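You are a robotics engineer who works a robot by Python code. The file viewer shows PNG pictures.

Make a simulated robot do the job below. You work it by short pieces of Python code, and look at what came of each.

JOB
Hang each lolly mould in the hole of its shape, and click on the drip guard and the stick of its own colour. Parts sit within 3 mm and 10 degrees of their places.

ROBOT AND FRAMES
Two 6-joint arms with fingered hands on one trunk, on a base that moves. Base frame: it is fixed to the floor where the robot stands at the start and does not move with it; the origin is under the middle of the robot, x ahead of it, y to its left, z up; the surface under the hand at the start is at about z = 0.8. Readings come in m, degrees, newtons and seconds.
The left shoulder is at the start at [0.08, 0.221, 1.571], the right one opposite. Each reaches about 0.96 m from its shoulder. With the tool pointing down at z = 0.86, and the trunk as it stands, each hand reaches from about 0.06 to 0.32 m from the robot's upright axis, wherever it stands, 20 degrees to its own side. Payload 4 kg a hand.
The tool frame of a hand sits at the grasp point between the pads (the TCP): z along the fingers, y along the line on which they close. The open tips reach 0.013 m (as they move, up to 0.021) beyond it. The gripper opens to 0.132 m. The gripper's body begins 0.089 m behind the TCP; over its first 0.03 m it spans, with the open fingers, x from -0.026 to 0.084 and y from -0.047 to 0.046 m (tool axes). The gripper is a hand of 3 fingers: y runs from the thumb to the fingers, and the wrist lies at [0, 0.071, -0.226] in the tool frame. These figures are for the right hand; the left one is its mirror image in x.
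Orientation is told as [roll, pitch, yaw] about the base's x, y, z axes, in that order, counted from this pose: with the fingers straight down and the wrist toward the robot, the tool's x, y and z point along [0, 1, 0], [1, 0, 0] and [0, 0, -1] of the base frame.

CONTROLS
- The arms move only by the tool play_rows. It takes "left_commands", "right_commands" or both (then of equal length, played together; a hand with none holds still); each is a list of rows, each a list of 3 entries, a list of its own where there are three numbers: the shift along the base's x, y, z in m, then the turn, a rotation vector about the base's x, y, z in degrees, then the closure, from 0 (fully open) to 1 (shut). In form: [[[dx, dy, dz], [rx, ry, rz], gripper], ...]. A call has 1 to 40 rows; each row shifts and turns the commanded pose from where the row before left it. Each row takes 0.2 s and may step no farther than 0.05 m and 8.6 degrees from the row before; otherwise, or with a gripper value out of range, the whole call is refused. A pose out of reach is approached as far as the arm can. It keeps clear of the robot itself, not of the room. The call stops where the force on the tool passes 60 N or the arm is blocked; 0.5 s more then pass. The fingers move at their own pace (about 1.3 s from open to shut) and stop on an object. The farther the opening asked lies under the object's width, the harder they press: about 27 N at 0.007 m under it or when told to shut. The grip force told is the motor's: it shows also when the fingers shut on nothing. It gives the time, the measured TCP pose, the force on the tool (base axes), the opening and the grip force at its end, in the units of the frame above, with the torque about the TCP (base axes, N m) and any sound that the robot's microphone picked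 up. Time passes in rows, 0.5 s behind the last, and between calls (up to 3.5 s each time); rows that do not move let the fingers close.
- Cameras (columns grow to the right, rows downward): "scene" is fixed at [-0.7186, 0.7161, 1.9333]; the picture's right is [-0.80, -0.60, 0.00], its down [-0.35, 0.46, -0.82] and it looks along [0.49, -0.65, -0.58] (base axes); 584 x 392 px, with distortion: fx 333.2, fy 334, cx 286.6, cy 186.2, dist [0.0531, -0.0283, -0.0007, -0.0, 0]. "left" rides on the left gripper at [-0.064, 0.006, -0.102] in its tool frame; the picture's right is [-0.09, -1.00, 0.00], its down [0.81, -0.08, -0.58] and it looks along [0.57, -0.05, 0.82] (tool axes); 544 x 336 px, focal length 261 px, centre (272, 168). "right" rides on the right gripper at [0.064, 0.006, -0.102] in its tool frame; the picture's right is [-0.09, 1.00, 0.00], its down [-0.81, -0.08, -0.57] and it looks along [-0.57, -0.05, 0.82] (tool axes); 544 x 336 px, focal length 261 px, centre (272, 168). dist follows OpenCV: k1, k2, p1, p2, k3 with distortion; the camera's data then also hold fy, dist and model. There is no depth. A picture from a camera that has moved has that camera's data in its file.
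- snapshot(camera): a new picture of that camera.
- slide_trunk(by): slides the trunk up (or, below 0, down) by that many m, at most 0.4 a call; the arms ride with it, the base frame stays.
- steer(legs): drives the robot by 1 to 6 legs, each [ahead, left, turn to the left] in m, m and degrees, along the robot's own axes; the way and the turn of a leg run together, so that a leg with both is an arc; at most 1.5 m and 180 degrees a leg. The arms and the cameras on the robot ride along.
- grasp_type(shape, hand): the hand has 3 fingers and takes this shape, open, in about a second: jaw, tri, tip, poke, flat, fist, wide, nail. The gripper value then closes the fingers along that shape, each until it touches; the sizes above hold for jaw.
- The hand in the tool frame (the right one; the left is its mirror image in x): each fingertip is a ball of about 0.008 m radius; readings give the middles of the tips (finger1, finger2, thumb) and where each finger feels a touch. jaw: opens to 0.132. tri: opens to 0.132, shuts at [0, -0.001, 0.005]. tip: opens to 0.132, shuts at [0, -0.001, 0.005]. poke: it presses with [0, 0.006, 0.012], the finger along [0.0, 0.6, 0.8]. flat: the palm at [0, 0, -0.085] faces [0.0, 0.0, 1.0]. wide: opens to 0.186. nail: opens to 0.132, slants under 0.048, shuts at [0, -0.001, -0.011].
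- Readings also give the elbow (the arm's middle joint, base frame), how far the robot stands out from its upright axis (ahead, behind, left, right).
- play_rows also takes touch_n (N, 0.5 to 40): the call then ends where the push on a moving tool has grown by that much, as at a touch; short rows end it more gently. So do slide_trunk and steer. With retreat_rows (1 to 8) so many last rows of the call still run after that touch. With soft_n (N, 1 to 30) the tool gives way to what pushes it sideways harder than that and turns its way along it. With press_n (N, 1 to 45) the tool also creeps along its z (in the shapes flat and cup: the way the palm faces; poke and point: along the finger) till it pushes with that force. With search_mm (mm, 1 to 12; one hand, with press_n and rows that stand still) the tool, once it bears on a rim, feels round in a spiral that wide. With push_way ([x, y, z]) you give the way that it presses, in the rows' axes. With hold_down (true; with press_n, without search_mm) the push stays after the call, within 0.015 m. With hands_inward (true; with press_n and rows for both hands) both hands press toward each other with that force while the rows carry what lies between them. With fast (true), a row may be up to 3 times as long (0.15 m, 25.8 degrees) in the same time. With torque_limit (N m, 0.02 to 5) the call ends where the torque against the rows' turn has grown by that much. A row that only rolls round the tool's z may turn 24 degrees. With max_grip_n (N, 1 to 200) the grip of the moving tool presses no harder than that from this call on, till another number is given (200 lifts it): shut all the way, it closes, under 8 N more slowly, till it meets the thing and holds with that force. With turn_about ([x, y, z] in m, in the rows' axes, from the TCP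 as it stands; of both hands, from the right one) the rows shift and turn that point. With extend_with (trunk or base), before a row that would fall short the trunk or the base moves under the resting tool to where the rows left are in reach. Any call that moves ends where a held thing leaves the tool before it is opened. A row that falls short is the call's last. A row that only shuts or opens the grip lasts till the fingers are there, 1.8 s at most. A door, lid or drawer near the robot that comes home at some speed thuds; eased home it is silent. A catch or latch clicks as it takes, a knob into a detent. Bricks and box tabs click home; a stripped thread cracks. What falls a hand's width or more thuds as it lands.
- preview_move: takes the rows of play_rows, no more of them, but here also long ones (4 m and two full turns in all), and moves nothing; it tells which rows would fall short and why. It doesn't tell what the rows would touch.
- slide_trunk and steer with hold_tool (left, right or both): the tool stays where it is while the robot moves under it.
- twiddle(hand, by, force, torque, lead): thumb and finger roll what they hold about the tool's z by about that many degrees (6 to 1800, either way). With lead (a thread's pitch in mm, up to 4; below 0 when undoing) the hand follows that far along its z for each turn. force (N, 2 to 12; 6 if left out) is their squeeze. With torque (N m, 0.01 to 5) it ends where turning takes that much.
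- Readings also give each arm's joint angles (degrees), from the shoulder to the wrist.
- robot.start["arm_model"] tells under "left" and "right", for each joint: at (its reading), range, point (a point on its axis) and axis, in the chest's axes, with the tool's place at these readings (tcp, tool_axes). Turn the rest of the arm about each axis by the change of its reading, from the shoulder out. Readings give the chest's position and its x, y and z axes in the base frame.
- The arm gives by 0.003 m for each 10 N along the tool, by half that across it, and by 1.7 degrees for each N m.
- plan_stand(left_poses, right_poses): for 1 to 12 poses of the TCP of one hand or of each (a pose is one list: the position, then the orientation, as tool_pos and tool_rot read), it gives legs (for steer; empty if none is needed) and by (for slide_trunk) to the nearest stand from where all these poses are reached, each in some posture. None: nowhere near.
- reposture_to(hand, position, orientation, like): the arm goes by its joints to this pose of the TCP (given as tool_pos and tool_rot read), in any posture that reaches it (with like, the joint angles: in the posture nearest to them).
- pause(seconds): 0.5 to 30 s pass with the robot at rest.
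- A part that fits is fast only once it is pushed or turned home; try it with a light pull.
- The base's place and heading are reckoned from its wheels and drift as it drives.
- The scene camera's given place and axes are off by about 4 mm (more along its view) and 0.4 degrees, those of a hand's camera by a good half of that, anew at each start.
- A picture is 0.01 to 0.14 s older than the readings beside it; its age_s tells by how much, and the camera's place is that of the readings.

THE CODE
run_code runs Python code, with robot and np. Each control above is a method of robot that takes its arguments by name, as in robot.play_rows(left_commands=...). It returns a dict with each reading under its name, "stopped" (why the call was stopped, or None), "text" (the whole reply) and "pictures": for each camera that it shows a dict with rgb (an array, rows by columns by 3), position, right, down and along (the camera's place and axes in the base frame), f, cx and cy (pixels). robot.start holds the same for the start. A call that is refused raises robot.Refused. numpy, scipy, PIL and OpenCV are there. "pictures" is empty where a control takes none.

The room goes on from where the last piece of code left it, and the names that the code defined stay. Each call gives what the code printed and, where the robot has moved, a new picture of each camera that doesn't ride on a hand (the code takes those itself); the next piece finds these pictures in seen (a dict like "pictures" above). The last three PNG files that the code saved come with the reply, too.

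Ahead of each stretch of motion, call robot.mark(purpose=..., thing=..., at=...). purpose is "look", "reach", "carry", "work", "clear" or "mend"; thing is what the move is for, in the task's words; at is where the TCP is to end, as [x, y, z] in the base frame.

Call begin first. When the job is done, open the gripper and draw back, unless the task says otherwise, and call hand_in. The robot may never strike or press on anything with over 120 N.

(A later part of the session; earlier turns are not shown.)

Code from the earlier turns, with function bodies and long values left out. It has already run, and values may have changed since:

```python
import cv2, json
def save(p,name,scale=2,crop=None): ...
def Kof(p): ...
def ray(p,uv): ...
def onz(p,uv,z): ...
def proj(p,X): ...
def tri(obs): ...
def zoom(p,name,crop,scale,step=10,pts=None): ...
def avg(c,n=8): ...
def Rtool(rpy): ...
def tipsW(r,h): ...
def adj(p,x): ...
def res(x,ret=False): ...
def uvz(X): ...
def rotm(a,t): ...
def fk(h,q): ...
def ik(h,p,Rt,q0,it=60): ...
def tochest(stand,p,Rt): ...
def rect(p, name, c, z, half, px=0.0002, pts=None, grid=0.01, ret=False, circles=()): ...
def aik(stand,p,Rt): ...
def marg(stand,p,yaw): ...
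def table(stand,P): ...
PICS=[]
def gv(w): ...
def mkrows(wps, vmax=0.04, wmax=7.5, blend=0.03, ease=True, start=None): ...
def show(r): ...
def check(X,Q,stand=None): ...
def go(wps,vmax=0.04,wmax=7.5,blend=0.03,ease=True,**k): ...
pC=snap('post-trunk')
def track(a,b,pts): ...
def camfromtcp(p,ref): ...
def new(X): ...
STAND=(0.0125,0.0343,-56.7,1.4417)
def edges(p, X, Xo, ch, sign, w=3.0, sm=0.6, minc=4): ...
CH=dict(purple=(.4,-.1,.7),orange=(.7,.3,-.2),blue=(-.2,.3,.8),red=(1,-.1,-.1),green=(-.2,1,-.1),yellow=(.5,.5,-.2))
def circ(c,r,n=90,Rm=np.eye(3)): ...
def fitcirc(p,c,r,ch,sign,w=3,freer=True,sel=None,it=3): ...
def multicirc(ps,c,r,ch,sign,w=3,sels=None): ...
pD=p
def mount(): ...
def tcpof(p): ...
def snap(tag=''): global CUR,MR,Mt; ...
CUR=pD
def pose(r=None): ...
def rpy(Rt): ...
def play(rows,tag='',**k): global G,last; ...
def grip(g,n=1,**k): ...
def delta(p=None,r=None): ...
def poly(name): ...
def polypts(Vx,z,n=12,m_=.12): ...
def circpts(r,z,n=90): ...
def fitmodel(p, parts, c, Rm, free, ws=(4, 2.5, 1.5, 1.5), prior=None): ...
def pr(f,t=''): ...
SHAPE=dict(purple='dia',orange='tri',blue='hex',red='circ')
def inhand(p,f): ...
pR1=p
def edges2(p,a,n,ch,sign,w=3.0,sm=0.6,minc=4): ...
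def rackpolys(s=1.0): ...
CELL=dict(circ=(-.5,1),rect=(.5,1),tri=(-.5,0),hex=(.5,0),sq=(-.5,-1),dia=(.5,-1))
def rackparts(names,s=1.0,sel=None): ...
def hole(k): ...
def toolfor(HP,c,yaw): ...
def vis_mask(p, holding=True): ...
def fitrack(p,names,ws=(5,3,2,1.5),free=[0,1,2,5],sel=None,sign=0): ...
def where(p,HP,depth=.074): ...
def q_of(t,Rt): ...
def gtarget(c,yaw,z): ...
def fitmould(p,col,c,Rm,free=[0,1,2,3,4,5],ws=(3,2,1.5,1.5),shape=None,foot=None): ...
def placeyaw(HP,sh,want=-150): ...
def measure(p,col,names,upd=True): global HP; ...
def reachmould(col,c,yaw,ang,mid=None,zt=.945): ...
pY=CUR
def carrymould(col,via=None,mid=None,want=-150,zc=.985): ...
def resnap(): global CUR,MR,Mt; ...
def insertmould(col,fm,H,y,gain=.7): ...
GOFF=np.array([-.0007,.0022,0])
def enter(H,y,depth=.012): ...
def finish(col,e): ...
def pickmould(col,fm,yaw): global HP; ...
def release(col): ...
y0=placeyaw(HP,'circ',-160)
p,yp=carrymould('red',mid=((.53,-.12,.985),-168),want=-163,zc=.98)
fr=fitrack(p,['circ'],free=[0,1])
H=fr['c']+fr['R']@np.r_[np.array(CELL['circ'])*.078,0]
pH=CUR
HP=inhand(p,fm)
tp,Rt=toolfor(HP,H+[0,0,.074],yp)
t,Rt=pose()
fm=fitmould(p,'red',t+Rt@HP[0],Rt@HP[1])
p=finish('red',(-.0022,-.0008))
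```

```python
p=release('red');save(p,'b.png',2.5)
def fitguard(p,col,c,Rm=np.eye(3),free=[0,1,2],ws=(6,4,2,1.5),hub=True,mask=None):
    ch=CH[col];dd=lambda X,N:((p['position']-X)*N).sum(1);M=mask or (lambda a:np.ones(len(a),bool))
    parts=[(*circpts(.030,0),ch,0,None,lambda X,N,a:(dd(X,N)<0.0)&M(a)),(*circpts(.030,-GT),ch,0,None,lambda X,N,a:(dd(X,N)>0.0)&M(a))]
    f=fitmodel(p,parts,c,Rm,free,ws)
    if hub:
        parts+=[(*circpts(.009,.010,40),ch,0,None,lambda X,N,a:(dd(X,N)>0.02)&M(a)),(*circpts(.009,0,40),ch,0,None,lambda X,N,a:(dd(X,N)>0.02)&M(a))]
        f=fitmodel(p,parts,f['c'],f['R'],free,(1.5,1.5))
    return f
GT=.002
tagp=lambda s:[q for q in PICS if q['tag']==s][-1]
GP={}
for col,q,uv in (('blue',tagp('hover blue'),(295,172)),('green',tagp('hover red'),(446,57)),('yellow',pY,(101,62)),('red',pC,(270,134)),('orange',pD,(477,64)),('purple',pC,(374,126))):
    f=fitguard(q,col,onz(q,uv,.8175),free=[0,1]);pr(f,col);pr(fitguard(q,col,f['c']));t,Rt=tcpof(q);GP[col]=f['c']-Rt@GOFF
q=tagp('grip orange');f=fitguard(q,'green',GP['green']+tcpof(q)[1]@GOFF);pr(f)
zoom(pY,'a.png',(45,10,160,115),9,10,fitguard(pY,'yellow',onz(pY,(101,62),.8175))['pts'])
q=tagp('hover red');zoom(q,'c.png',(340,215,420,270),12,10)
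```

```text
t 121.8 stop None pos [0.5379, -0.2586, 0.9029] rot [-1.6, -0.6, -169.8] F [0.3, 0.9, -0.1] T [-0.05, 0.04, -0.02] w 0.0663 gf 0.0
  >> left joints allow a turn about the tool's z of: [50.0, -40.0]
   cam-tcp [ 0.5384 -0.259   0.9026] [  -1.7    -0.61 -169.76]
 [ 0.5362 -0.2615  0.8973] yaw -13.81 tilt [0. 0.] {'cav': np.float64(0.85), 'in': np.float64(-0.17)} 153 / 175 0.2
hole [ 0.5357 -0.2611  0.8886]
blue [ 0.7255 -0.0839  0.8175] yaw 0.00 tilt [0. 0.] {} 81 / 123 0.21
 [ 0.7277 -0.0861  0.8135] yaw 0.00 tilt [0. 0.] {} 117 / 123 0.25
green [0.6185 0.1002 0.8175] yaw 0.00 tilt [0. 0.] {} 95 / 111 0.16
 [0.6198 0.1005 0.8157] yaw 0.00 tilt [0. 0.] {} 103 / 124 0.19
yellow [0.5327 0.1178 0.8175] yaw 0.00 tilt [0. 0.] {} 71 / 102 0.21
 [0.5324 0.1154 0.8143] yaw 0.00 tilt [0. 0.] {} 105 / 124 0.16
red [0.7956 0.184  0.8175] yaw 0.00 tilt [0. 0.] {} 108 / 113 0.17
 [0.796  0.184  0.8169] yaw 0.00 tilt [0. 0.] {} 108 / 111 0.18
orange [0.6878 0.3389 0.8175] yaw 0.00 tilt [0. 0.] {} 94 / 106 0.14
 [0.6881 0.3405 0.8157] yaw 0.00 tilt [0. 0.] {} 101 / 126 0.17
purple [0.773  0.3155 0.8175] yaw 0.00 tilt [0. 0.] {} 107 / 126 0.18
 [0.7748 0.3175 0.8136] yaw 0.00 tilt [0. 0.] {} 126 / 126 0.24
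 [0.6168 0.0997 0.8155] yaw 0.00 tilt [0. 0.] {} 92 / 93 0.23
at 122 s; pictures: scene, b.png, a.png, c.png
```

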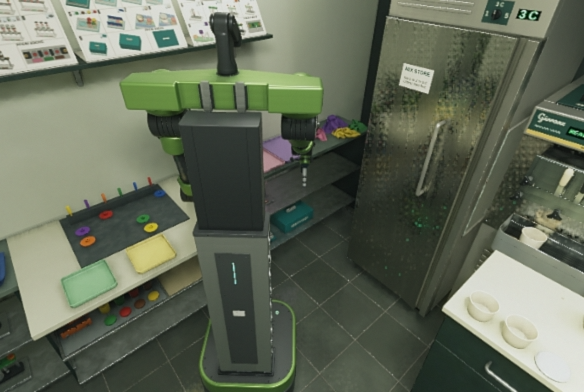

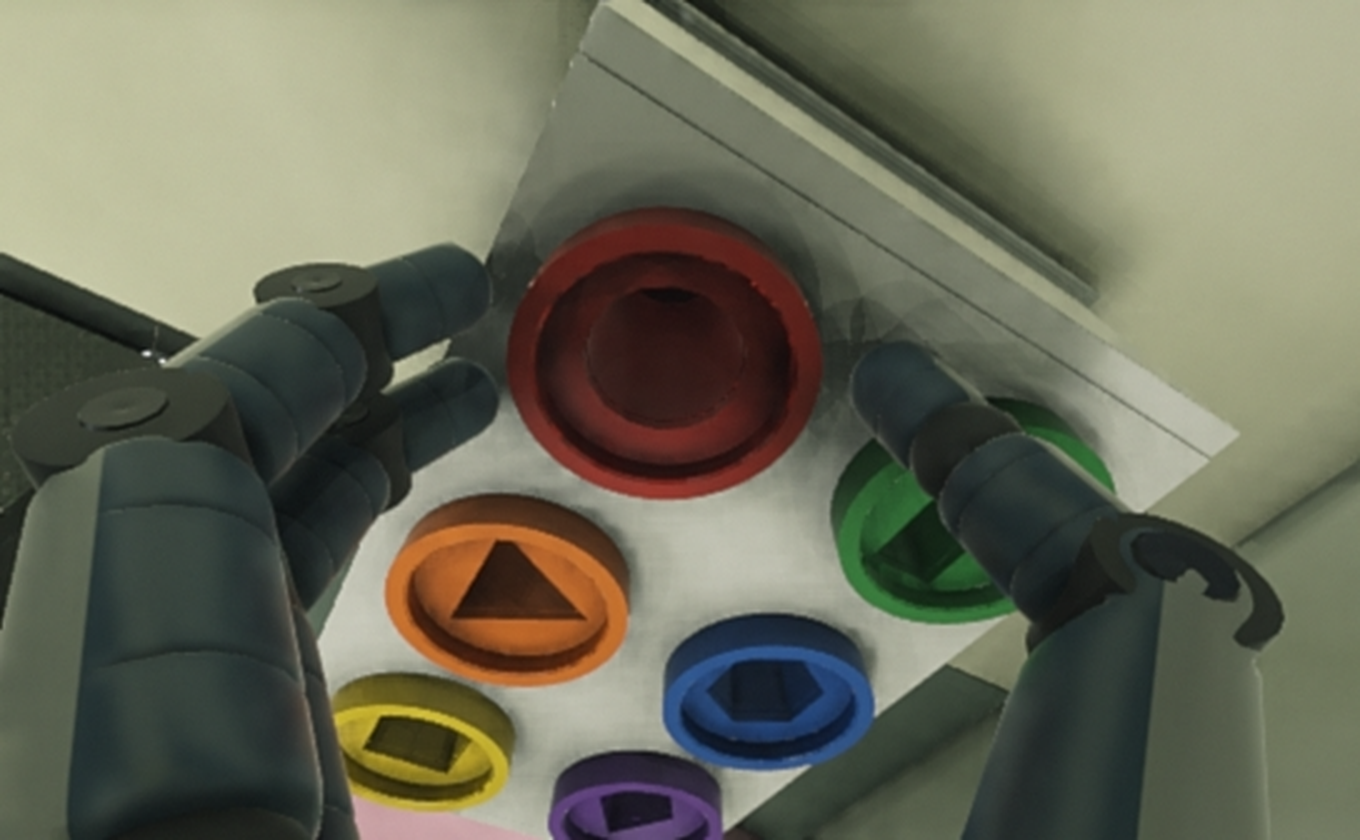

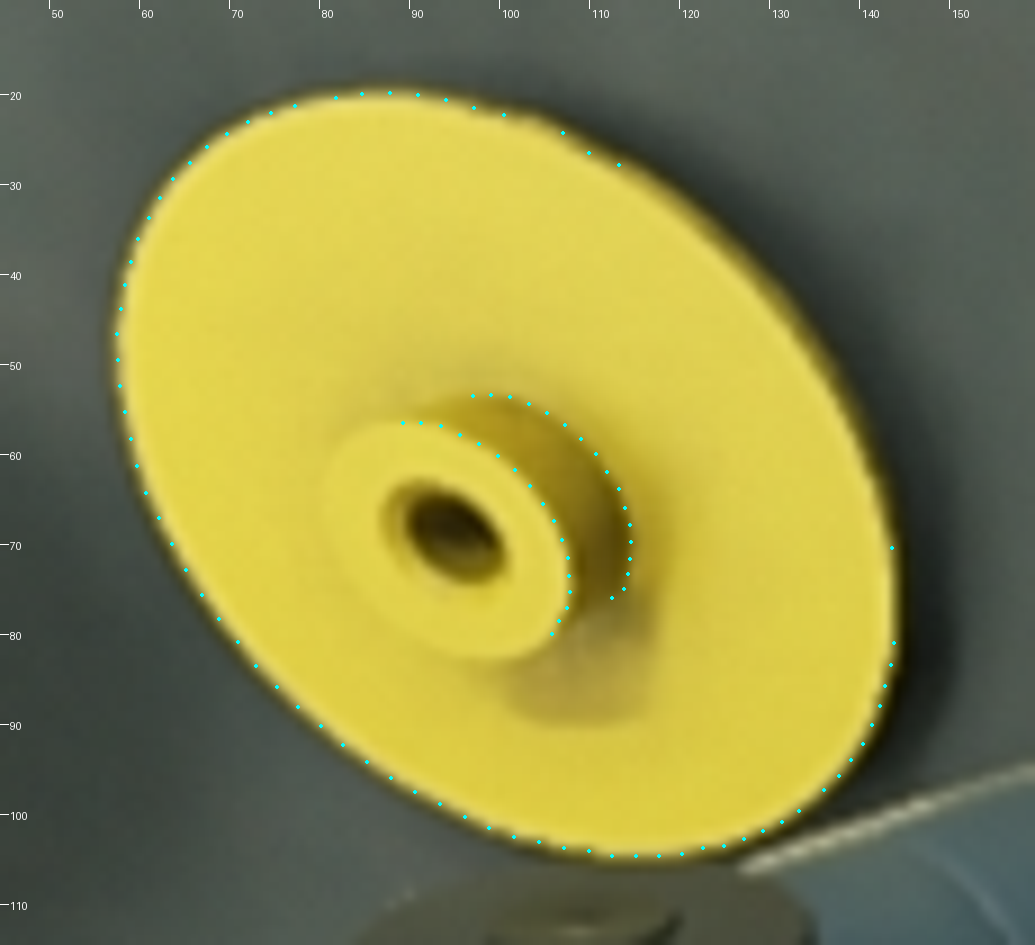

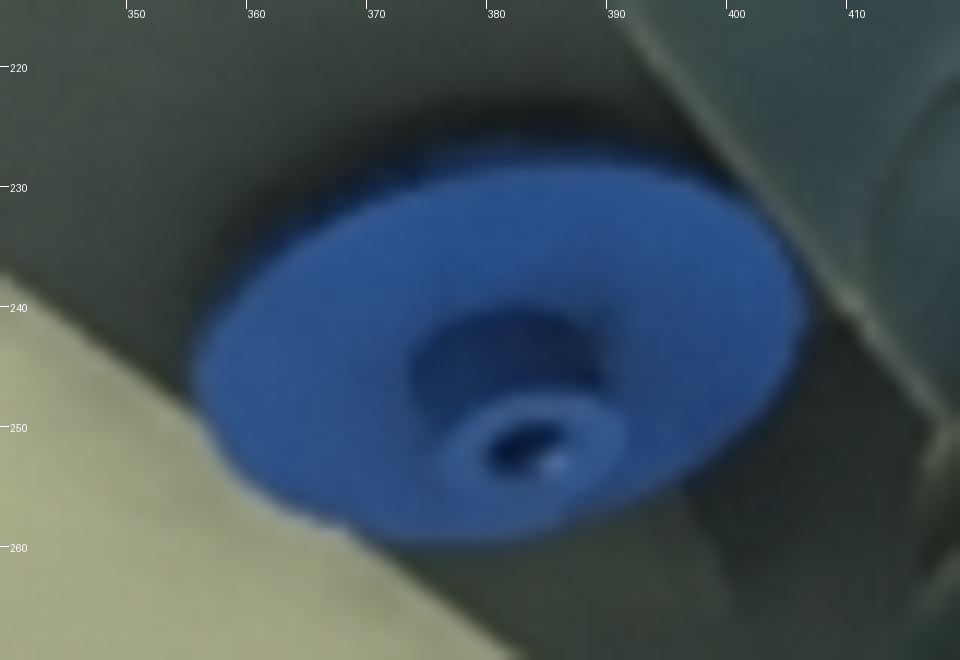

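```python
def truecam(p):
    q=dict(p);t,Rt=tcpof(p);q['position']=p['position']-Rt@GOFF;return q
hb=truecam(tagp('hover blue'));ho=truecam(tagp('hover orange'));r1=truecam(pR1);gb=truecam(tagp('grip blue'))
X,rr=tri([(hb,(350.7,212.5)),(ho,(299.3,256)),(r1,(478.5,73.5))]);print('red stick at rail',X,rr)
X2,rr=tri([(hb,(367.8,265)),(ho,(304.5,309.5)),(r1,(526,93.5))]);print('red top',X2,rr)
th=np.radians(-15.0); U=np.array([np.cos(th),np.sin(th),0]);V=np.array([-np.sin(th),np.cos(th),0])
print(uvz(X),uvz(X2))
print('rail top front corner',uvz(tri([(r1,(452,72)),(hb,(324,216)),(ho,(278,262))])[0]))
print('rail',uvz(onz(r1,[(452,72),(459,98),(540,25)],X[2])))
print('wall',uvz(onz(r1,[(400,157),(300,205),(540,75)],.801)))
for k,v in GP.items(): print(k,v,uvz(v))
zoom(pR1,'a.png',(380,0,544,145),7,10)
for z in (.828,.87,.93,.95): print(z,[aik(STAND,(.727,-.085,z),Rtool([0,0,y]))[0][4].round(0) for y in (-105,-115,-125)],[aik(STAND,(.796,.186,z),Rtool([0,0,y]))[0][4].round(0) for y in (-105,)])
```

```text
red stick at rail [ 0.7778 -0.0741  0.8539] [array([-0.4411,  0.3188]), array([ 0.3292, -0.1135]), array([ 0.148 , -0.3362])]
red top [ 0.7773 -0.0742  0.9078] [array([-0.1375,  0.3324]), array([-0.1621, -0.4685]), array([0.3694, 0.1429])]
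[0.7704 0.1298 0.8539] [0.7701 0.1295 0.9078]
rail top front corner [0.7557 0.1108 0.8547]
rail [[0.7557 0.1109 0.8539]
 [0.7842 0.11   0.8539]
 [0.7585 0.1779 0.8539]]
wall [[ 0.8613  0.0468  0.801 ]
 [ 0.8577 -0.1067  0.801 ]
 [ 0.8463  0.2079  0.801 ]]
blue [ 0.7278 -0.0836  0.8175] [0.7246 0.1076 0.8175]
green [0.6208 0.1005 0.8175] [0.5736 0.2577 0.8175]
yellow [0.5342 0.1195 0.8175] [0.4851 0.2537 0.8175]
red [0.7963 0.1862 0.8175] [0.721  0.3859 0.8175]
orange [0.6885 0.3411 0.8175] [0.5768 0.5077 0.8175]
purple [0.7737 0.3177 0.8175] [0.6651 0.5071 0.8175]
0.828 [np.float64(-95.0), np.float64(-89.0), np.float64(-84.0)] [np.float64(-74.0)]
0.87 [np.float64(-101.0), np.float64(-95.0), np.float64(-89.0)] [np.float64(-80.0)]
0.93 [np.float64(-108.0), np.float64(-103.0), np.float64(-97.0)] [np.float64(-88.0)]
0.95 [np.float64(-110.0), np.float64(-105.0), np.float64(-99.0)] [np.float64(-91.0)]
at 122 s; pictures: a.png
```

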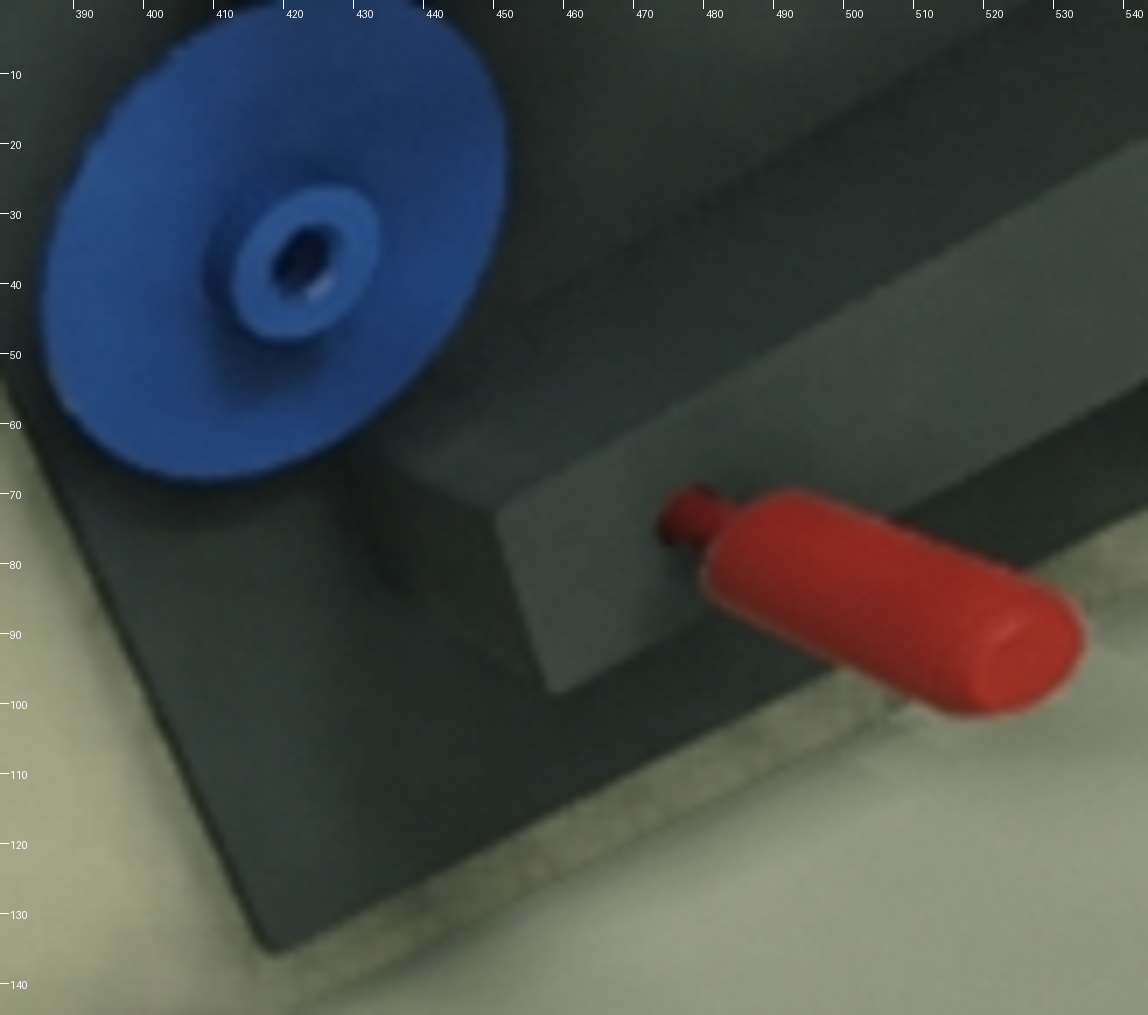

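```python
robot.mark(purpose='reach',thing='blue drip guard',at=[GP['blue'][0],GP['blue'][1],.828])
t=pose()[0]
p=go([((t[0],t[1],.945),-168,gv(.07)),((GP['blue'][0]-.003,GP['blue'][1],.938),-112,gv(.10))],tag='above blue guard')
r=robot.grasp_type(shape='tri',hand='left');last=r;G=0;show(r);print(r['left_fingertips'])
p=snap('tri')
f=fitguard(p,'blue',np.r_[GP['blue'][:2],.815]);pr(f)
zoom(p,'a.png',(0,0,544,336),2.5,20,f['pts'])
```

```text
t 125.2 stop None pos [0.7239, -0.0853, 0.9375] rot [0.3, -0.1, -112.3] F [0.6, -0.2, -0.3] T [0.03, -0.01, 0.0] w 0.099 gf 0.0
  >> left joints allow a turn about the tool's z of: [80.0, -10.0]
   cam-tcp [ 0.7245 -0.084   0.9369] [   0.17   -0.14 -112.25]
t 126.1 stop None pos [0.7238, -0.0854, 0.9375] rot [0.3, -0.1, -112.3] F [0.4, -0.4, 0.4] T [-0.02, -0.01, 0.0] w 0.13 gf 0.0
[[-0.0125, 0.0728, 0.0047], [0.012, 0.0738, 0.0051], [-0.0001, -0.0749, 0.0043]]
 [ 0.7248 -0.0846  0.8147] yaw 0.00 tilt [0. 0.] {} 107 / 111 0.18
at 126 s; pictures: scene, a.png
```

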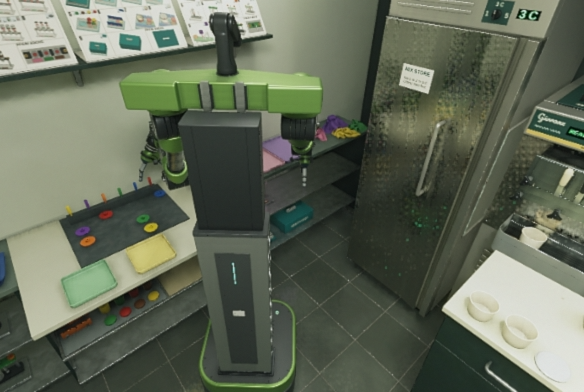

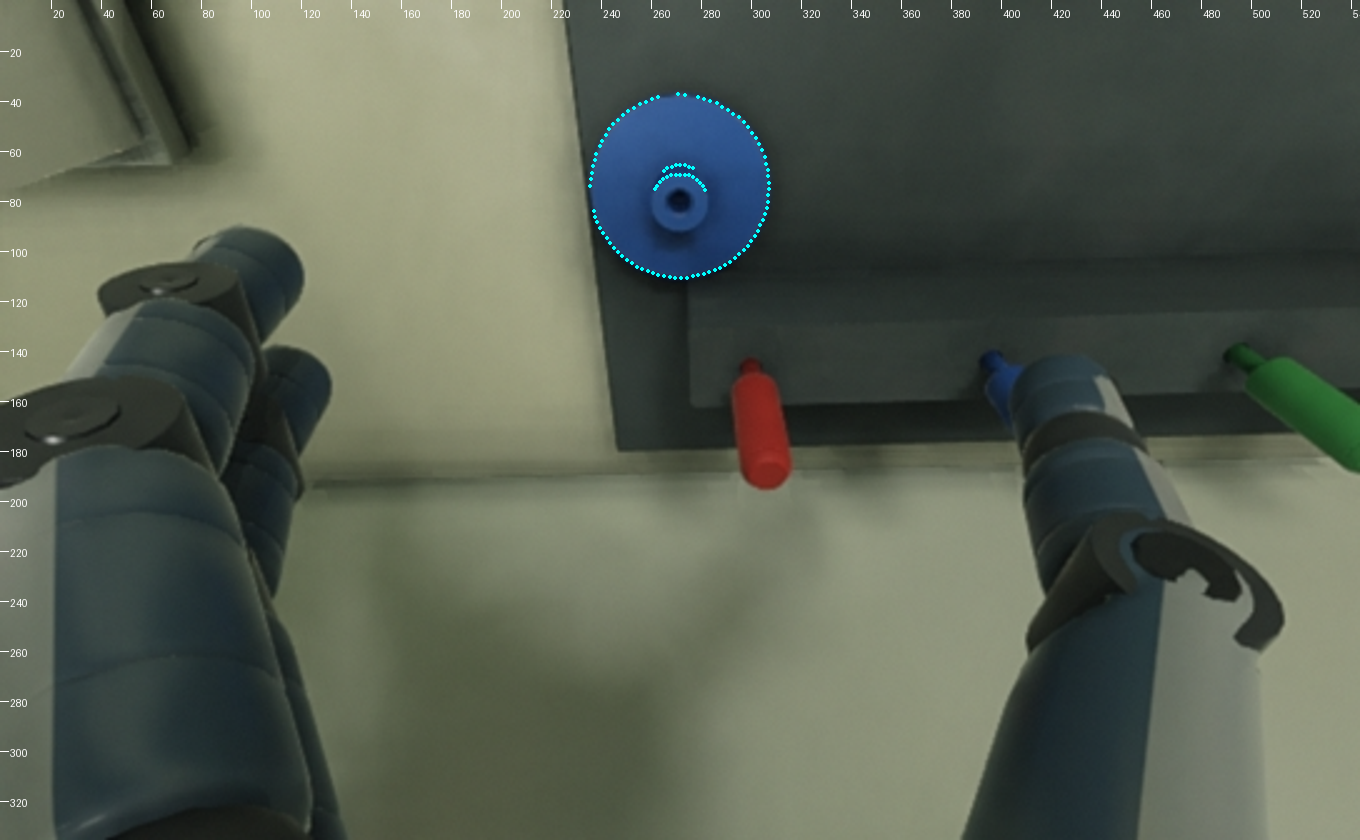

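```python
c=f['c'].copy();tg_=gtarget(c,-107,c[2]+.036)
p=go([(tg_+[0,0,.03],-107,gv(.05)),(tg_,-107,gv(.028))],vmax=.02,tag='hover blue guard');print(last['left_fingertips'])
f=fitguard(p,'blue',c,mask=lambda a:a[:,1]<112);pr(f);print(inhand(p,f)[0])
zoom(p,'a.png',(100,0,460,250),3.8,20,np.vstack([f['pts'],proj(p,tcpof(p)[0]+(p['tips']+GOFF)@tcpof(p)[1].T)]))
```

```text
t 128.3 stop None pos [0.7251, -0.082, 0.8513] rot [-0.1, -0.3, -107.0] F [-0.1, -0.1, -0.1] T [-0.03, -0.01, 0.03] w 0.0291 gf 0.0
  >> left joints allow a turn about the tool's z of: [80.0, -40.0]
   cam-tcp [ 0.7252 -0.0817  0.8517] [  -0.19   -0.17 -106.9 ]
[[-0.0124, 0.0215, 0.0051], [0.013, 0.0232, 0.0048], [-0.0003, -0.0219, 0.0037]]
 [ 0.7249 -0.0851  0.8199] yaw 0.00 tilt [0. 0.] {} 32 / 39 0.25
[0.0008 0.0032 0.0318]
at 128 s; pictures: scene, a.png
```

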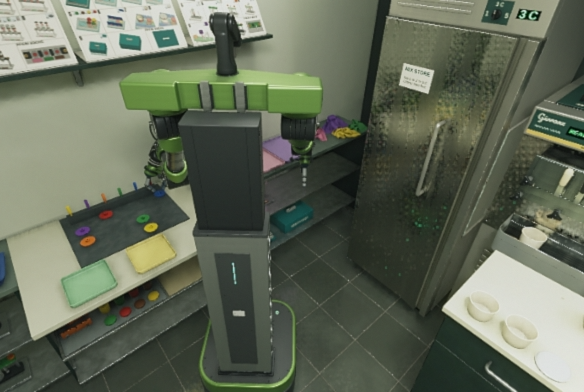

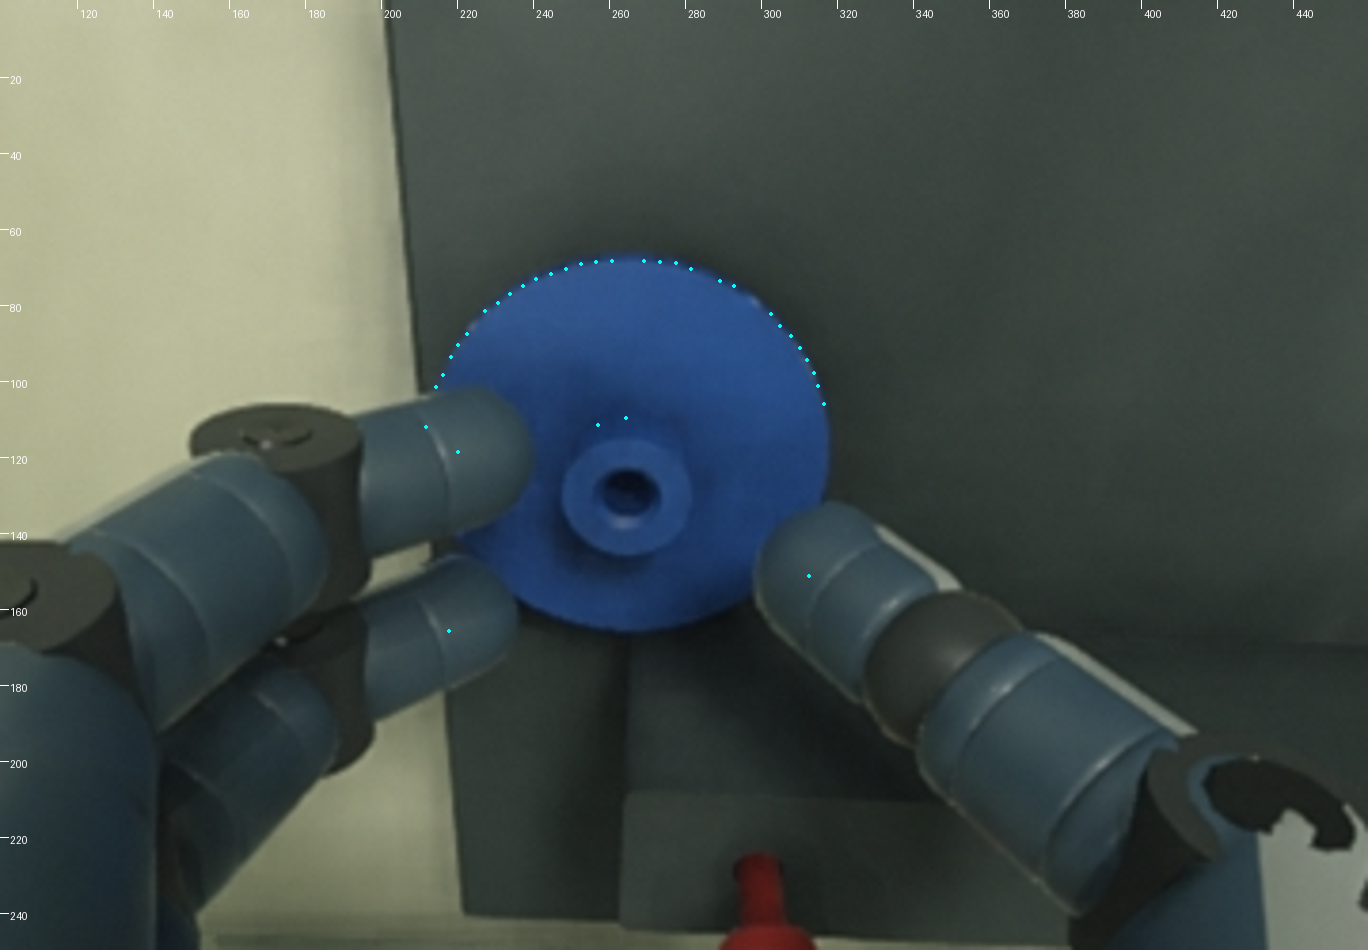

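```python
COFF=np.array([-.0007,.0012,0])
def fmask(p,pad=0.0015):
    t,Rt=tcpof(p);M=np.ones((336,544),np.uint8)
    for tip in p['tips']:
        s=np.sign(tip[1]) if abs(tip[1])>.003 else 1
        for k in np.linspace(0,1,25):
            X=t+Rt@(tip+COFF+np.array([0,s*.05*k**.8,-.055*k]));u=proj(p,X);r_=(.009+.006*k+pad)*p['f']/((X-p['position'])@p['along'])
            cv2.circle(M,(int(round(u[0])),int(round(u[1]))),int(r_),0,-1)
    return lambda a:M[np.clip(a[:,1].round().astype(int),0,335),np.clip(a[:,0].round().astype(int),0,543)]>0
def fitguard(p,col,c,Rm=np.eye(3),free=[0,1,2],ws=(5,3,2,1.5),mask=None):
    ch=CH[col];dd=lambda X,N:((p['position']-X)*N).sum(1);M=mask or fmask(p)
    parts=[(*circpts(.030,0),ch,0,None,lambda X,N,a:(dd(X,N)<0.0)&M(a)),(*circpts(.030,-.0025),ch,0,None,lambda X,N,a:(dd(X,N)>0.0)&M(a)),(*circpts(.0036,.0093,30),ch,1,'hole',lambda X,N,a:M(a))]
    f=fitmodel(p,parts,c,Rm,free,ws)
    parts+=[(*circpts(.009,.010,50),ch,0,None,lambda X,N,a:M(a)),(*circpts(.009,0,40),ch,0,None,lambda X,N,a:(dd(X,N)>0.02)&M(a))]
    return fitmodel(p,parts,f['c'],f['R'],free,(1.5,1.5))
f=fitguard(p,'blue',c);pr(f);print(inhand(p,f)[0])
HOFF=np.array([-.0007,.0040,0])
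t,Rt=pose();tg_=f['c']-Rtool([0,0,-107])@HOFF
p=go([(tg_+[0,0,.022],-107,gv(.027)),(tg_+[0,0,.009],-107,gv(.027))],vmax=.004,blend=.001,ease=False,touch_n=2,tag='on blue guard')
f=fitguard(p,'blue',f['c']);pr(f);print(inhand(p,f)[0],last['left_fingertips'],last.get('left_touch'))
zoom(p,'a.png',(100,0,460,250),3.8,20,f['pts'])
```

```text
[ 0.7257 -0.0852  0.8155] yaw 0.00 tilt [0. 0.] {'hole': np.float64(0.21)} 96 / 138 0.26
[0.0016 0.0031 0.0362]
t 130.4 stop stopped in row 8 (left hand): the force on the tool changed by as much as was asked; the commanded pose now lies on the row's line, as far along as the tool got pos [0.7283, -0.0833, 0.831] rot [0.0, 0.0, -107.1] F [1.1, -0.2, 1.2] T [-0.01, -0.03, 0.02] w 0.0291 gf 0.1
  >> left joints allow a turn about the tool's z of: [80.0, -60.0] | stopped in row 8 (left hand): the force on the tool changed by as much as was asked; the commanded pose now lies on the row's line, as far along as the tool got
   cam-tcp [ 0.7286 -0.0841  0.8324] [  -0.08    0.05 -106.97]
 [ 0.7263 -0.0854  0.8172] yaw 0.00 tilt [0. 0.] {'hole': np.float64(0.22)} 100 / 135 0.24
[-0.0019  0.0019  0.0152] [[-0.0124, 0.0215, 0.0051], [0.0121, 0.0218, 0.0045], [0.0003, -0.0229, 0.0035]] [None, [0.013, 0.0202, 0.0144], [-0.0004, -0.0251, 0.0135]]
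at 130 s; pictures: scene, a.png
```

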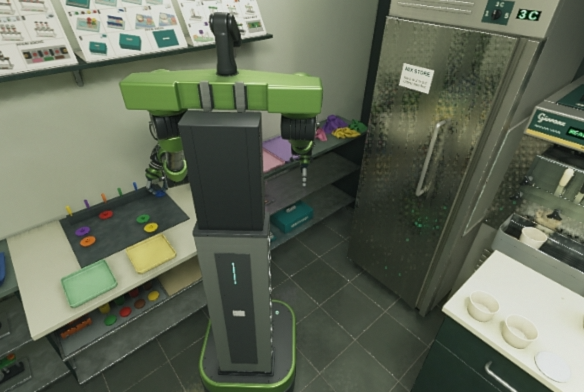

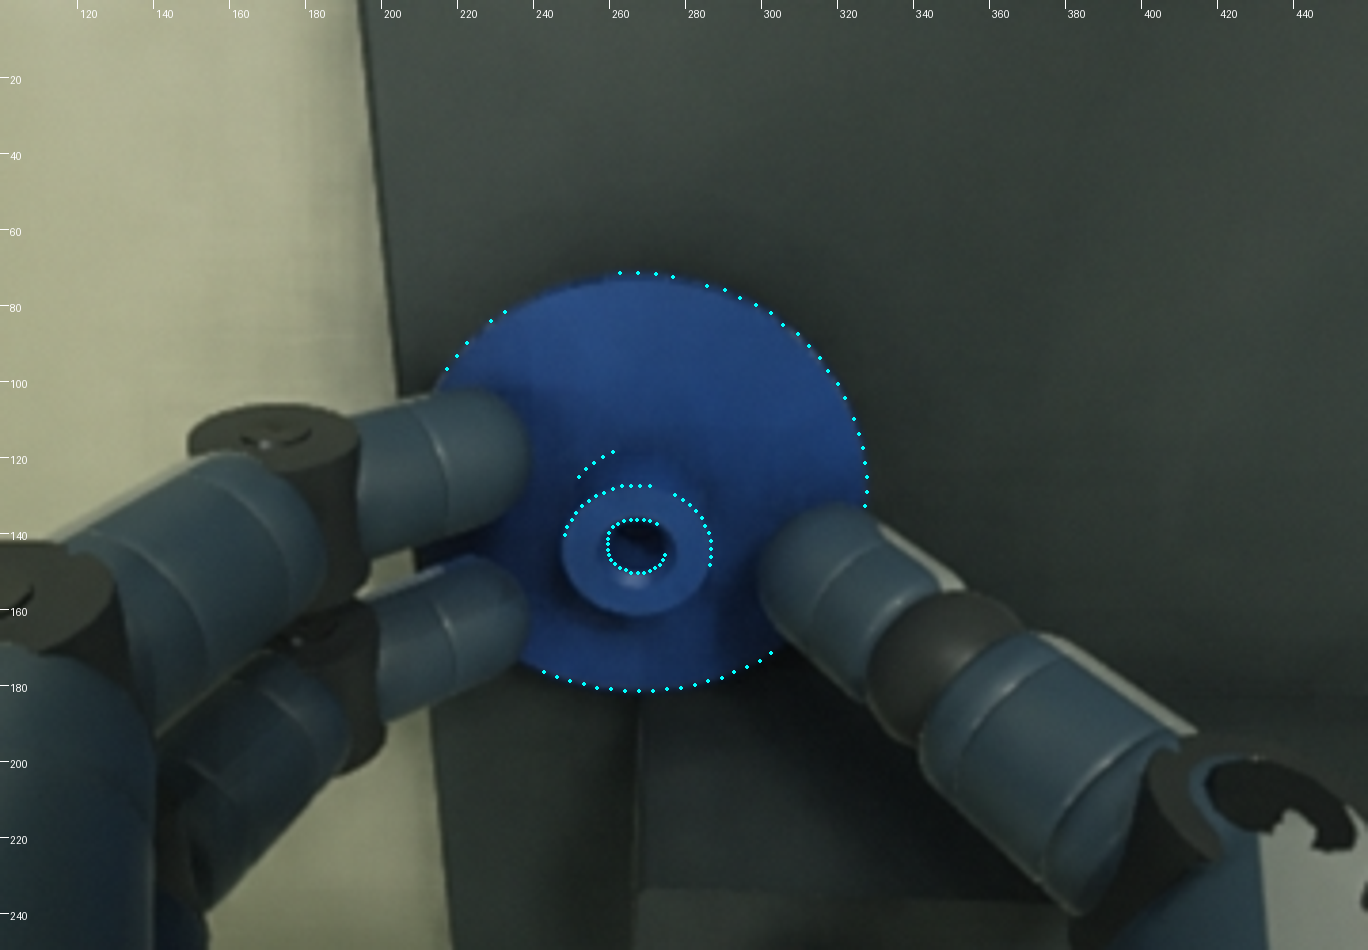

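```python
t,Rt=pose();e=inhand(p,f)[0];d=Rt@np.r_[(e-HOFF)[:2]*.8,0]
p=play([[(d+[0,0,-.0008]).tolist(),[0,0,0],gv(.024)],[[0,0,-.0012],[0,0,0],gv(.020)],[[0,0,0],[0,0,0],1.0],[[0,0,0],[0,0,0],1.0]],max_grip_n=12,tag='grip blue guard')
t,Rt=pose();f=fitguard(p,'blue',t+Rt@np.r_[HOFF[:2],.0135]);pr(f);print(inhand(p,f)[0],last['left_fingertips'],last.get('left_touch'),last['left_mean force'])
pr(fitguard(p,'blue',f['c'],free=[0,1,2,3,4]))
zoom(p,'a.png',(100,0,460,250),3.8,20,f['pts'])
```

```text
t 131.4 stop stopped in row 3 (left hand): the held thing left the tool; the commanded pose is now the measured one pos [0.7283, -0.0832, 0.8306] rot [-0.1, 0.0, -107.1] F [-0.4, -0.2, -0.4] T [0.02, 0.02, -0.01] w 0.0198 gf 12.7
  >> left joints allow a turn about the tool's z of: [80.0, -60.0] | stopped in row 3 (left hand): the held thing left the tool; the commanded pose is now the measured one
   cam-tcp [ 0.7264 -0.0821  0.8309] [  -0.04    0.01 -106.98]
 [ 0.7246 -0.0856  0.8161] yaw 0.00 tilt [0. 0.] {'hole': np.float64(0.31)} 74 / 101 0.28
Traceback (most recent call last):
  File "code63", line 4, in <module>
    t,Rt=pose();f=fitguard(p,'blue',t+Rt@np.r_[HOFF[:2],.0135]);pr(f);print(inhand(p,f)[0],last['left_fingertips'],last.get('left_touch'),last['left_mean force'])
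                                                                                                                                          ~~~~^^^^^^^^^^^^^^^^^^^
KeyError: 'left_mean force'
at 131 s; pictures: scene
```

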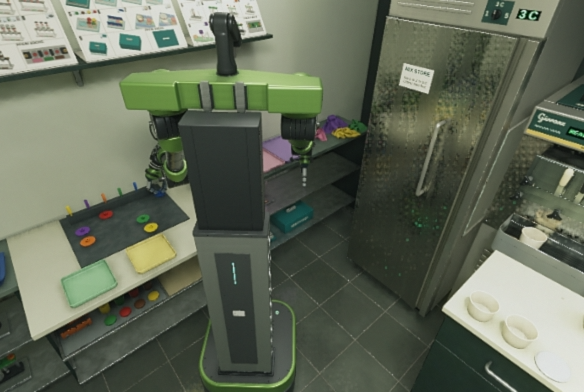

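```python
print(last['text'])
p=resnap()
t,Rt=pose();f=fitguard(p,'blue',f['c']);pr(f);print(inhand(p,f)[0])
pr(fitguard(p,'blue',f['c'],free=[0,1,2,3,4]))
zoom(p,'a.png',(100,0,460,250),3.8,20,f['pts']);zoom(PICS[-1],'b.png',(100,0,460,250),3.8,20)
```

```text
time: 131.4
left_tool_pos: [0.7283, -0.0832, 0.8306]
left_tool_rot: [-0.1, 0.0, -107.1]
left_contact_force: [-0.4, -0.2, -0.4]
left_wrist_torque: [0.02, 0.02, -0.01]
left_width: 0.0198
left_finger_force: 12.7
left_shape: tri
left_fingertips: [[-0.0115, 0.0153, 0.0035], [0.0121, 0.0146, 0.0045], [0.0003, -0.0141, 0.0021]]
left_touch: [[-0.0064, 0.0101, 0.0037], [0.007, 0.0084, 0.0044], [-0.0006, -0.0064, 0.0028]]
left_joint angles: [29.2, 22.9, 0.0, 64.6, -39.3, -94.7, -80.3]
left_elbow: [0.3995, 0.0086, 1.1101]
right_tool_pos: [0.1324, -0.6326, 0.8555]
right_tool_rot: [-0.1, 0.2, -56.7]
right_contact_force: [-0.1, 0.6, -0.4]
right_wrist_torque: [-0.01, 0.01, -0.03]
right_width: 0.132
right_finger_force: 0.1
right_shape: jaw
right_fingertips: [[0.012, 0.0739, 0.0043], [-0.0118, 0.0739, 0.0051], [-0.0001, -0.0741, 0.0043]]
right_joint angles: [4.5, 45.2, 0.0, 30.4, -3.2, -115.5, -4.9]
right_elbow: [0.0152, -0.4066, 1.2039]
left joints allow a turn about the tool's z of: [80.0, -60.0]
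trunk travel left (down, up): [-0.695, 0.145]
robot x, y, heading: [0.0125, 0.0343, -56.7]
stands out: [0.753, 0.29, 0.583, 0.311]
chest position: [0.0167, 0.0338, 1.4419]
chest axes: [[0.5498, -0.8353, -0.0032], [0.8353, 0.5498, -0.0005], [0.0022, -0.0024, 1.0]]
stopped in row 3 (left hand): the held thing left the tool; the commanded pose is now the measured one
settled by [0. 0. 0.] 0.027
 [ 0.7245 -0.0856  0.8162] yaw 0.00 tilt [0. 0.] {'hole': np.float64(0.28)} 76 / 103 0.28
[-0.0007  0.0039  0.0147]
 [ 0.7245 -0.0856  0.8163] yaw -0.00 tilt [0.09 0.17] {'hole': np.float64(0.3)} 76 / 103 0.28
at 131 s; pictures: a.png, b.png
```

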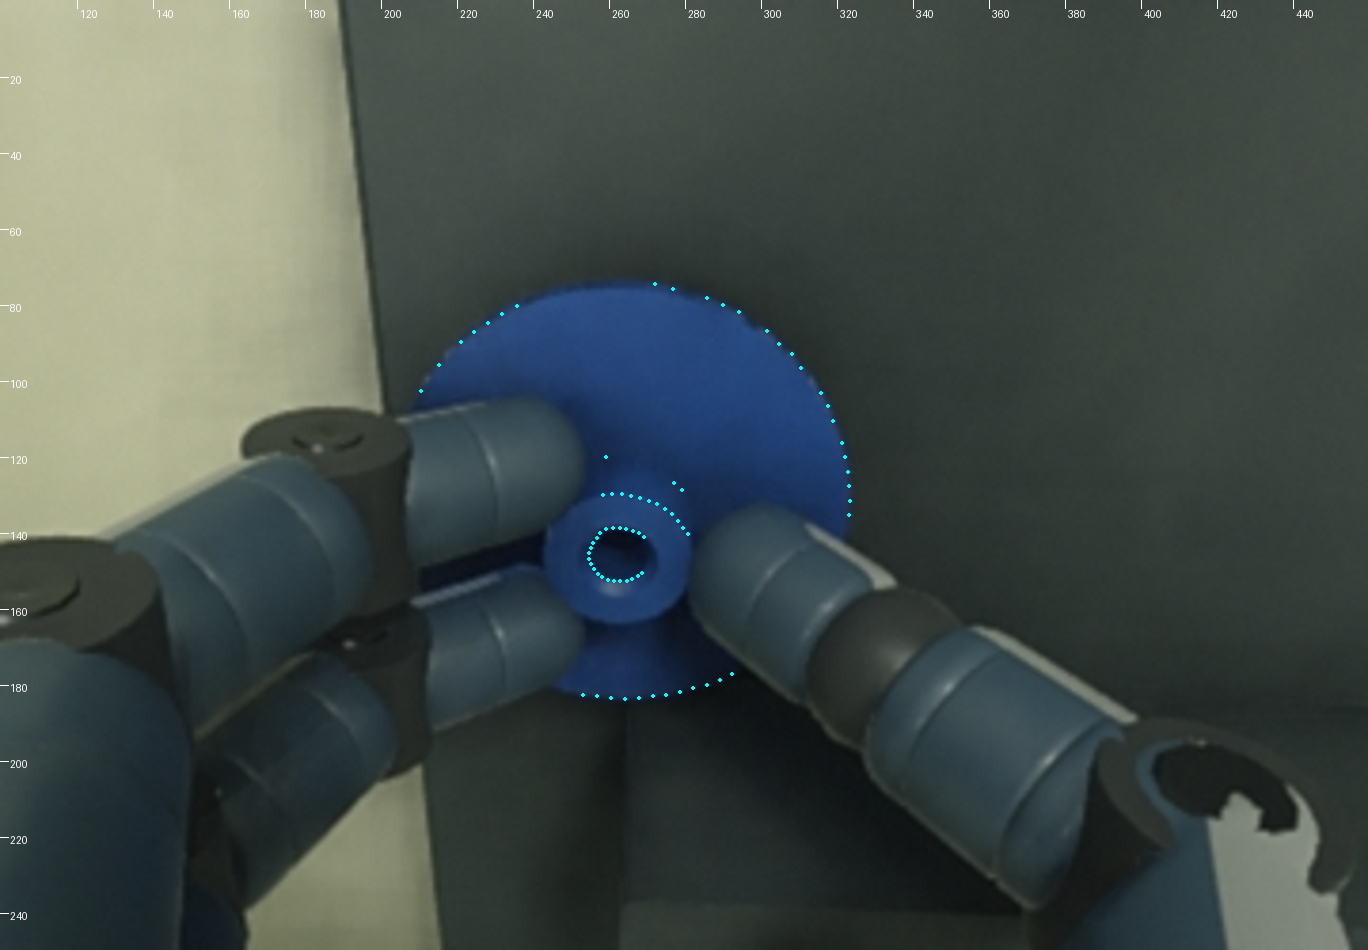

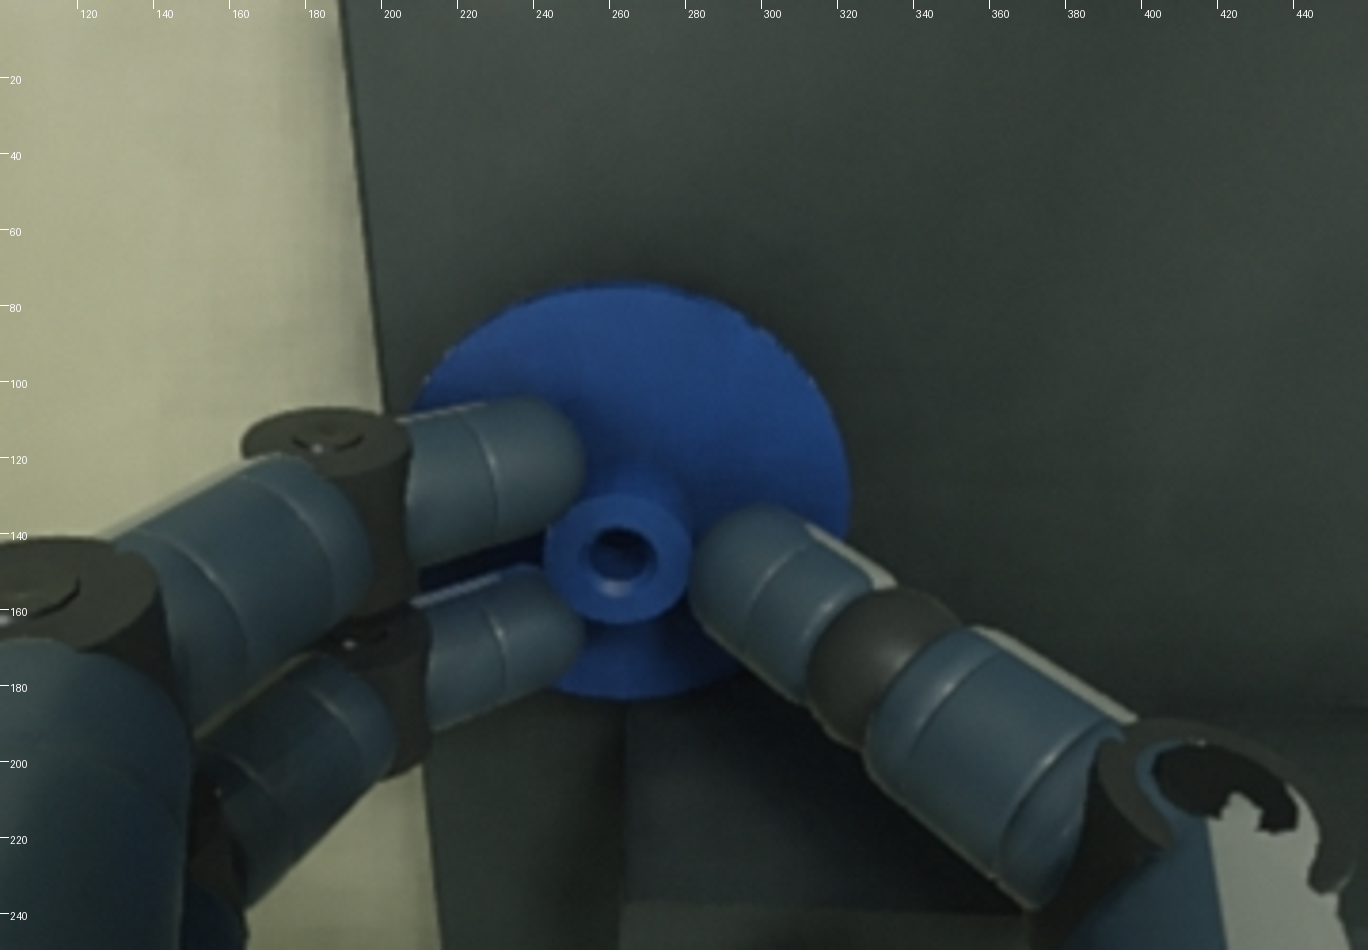

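```python
HG=(inhand(p,f)[0],tcpof(p)[1].T)
MP={c:hole(s)+[0,0,.0095] for c,s in SHAPE.items()}
robot.mark(purpose='carry',thing='blue drip guard',at=[*MP['blue'][:2],.916])
t,Rt=pose()
p=go([(t-U*.003+[0,0,.005],None,1),(t-U*.008+[0,0,.035],None,1)],vmax=.01,blend=.003,tag='lift blue guard')
t,Rt=pose();f=fitguard(p,'blue',t+Rt@HG[0],free=[0,1,2,3,4]);pr(f);print(inhand(p,f)[0],last['left_fingertips'],last.get('left_touch'))
zoom(p,'a.png',(100,0,460,250),3.8,20,f['pts'])
```

```text
t 133.2 stop None pos [0.7207, -0.0808, 0.8669] rot [0.0, 0.0, -107.1] F [0.0, 0.0, -0.9] T [-0.01, 0.0, 0.01] w 0.0134 gf 11.8
  >> left joints allow a turn about the tool's z of: [80.0, -30.0]
   cam-tcp [ 0.7221 -0.0811  0.8673] [  -0.1     0.01 -107.  ]
 [ 0.7194 -0.0844  0.8529] yaw 0.00 tilt [ 0.29 -2.6 ] {'hole': np.float64(0.18)} 77 / 89 0.19
[-0.0016  0.0039  0.0144] [[-0.0117, 0.0133, 0.0038], [0.0119, 0.0123, 0.005], [-0.0001, -0.0109, 0.0019]] [[-0.0072, 0.0088, 0.0041], [0.0069, 0.0079, 0.0043], [-0.001, -0.0052, 0.0026]]
at 133 s; pictures: scene, a.png
```

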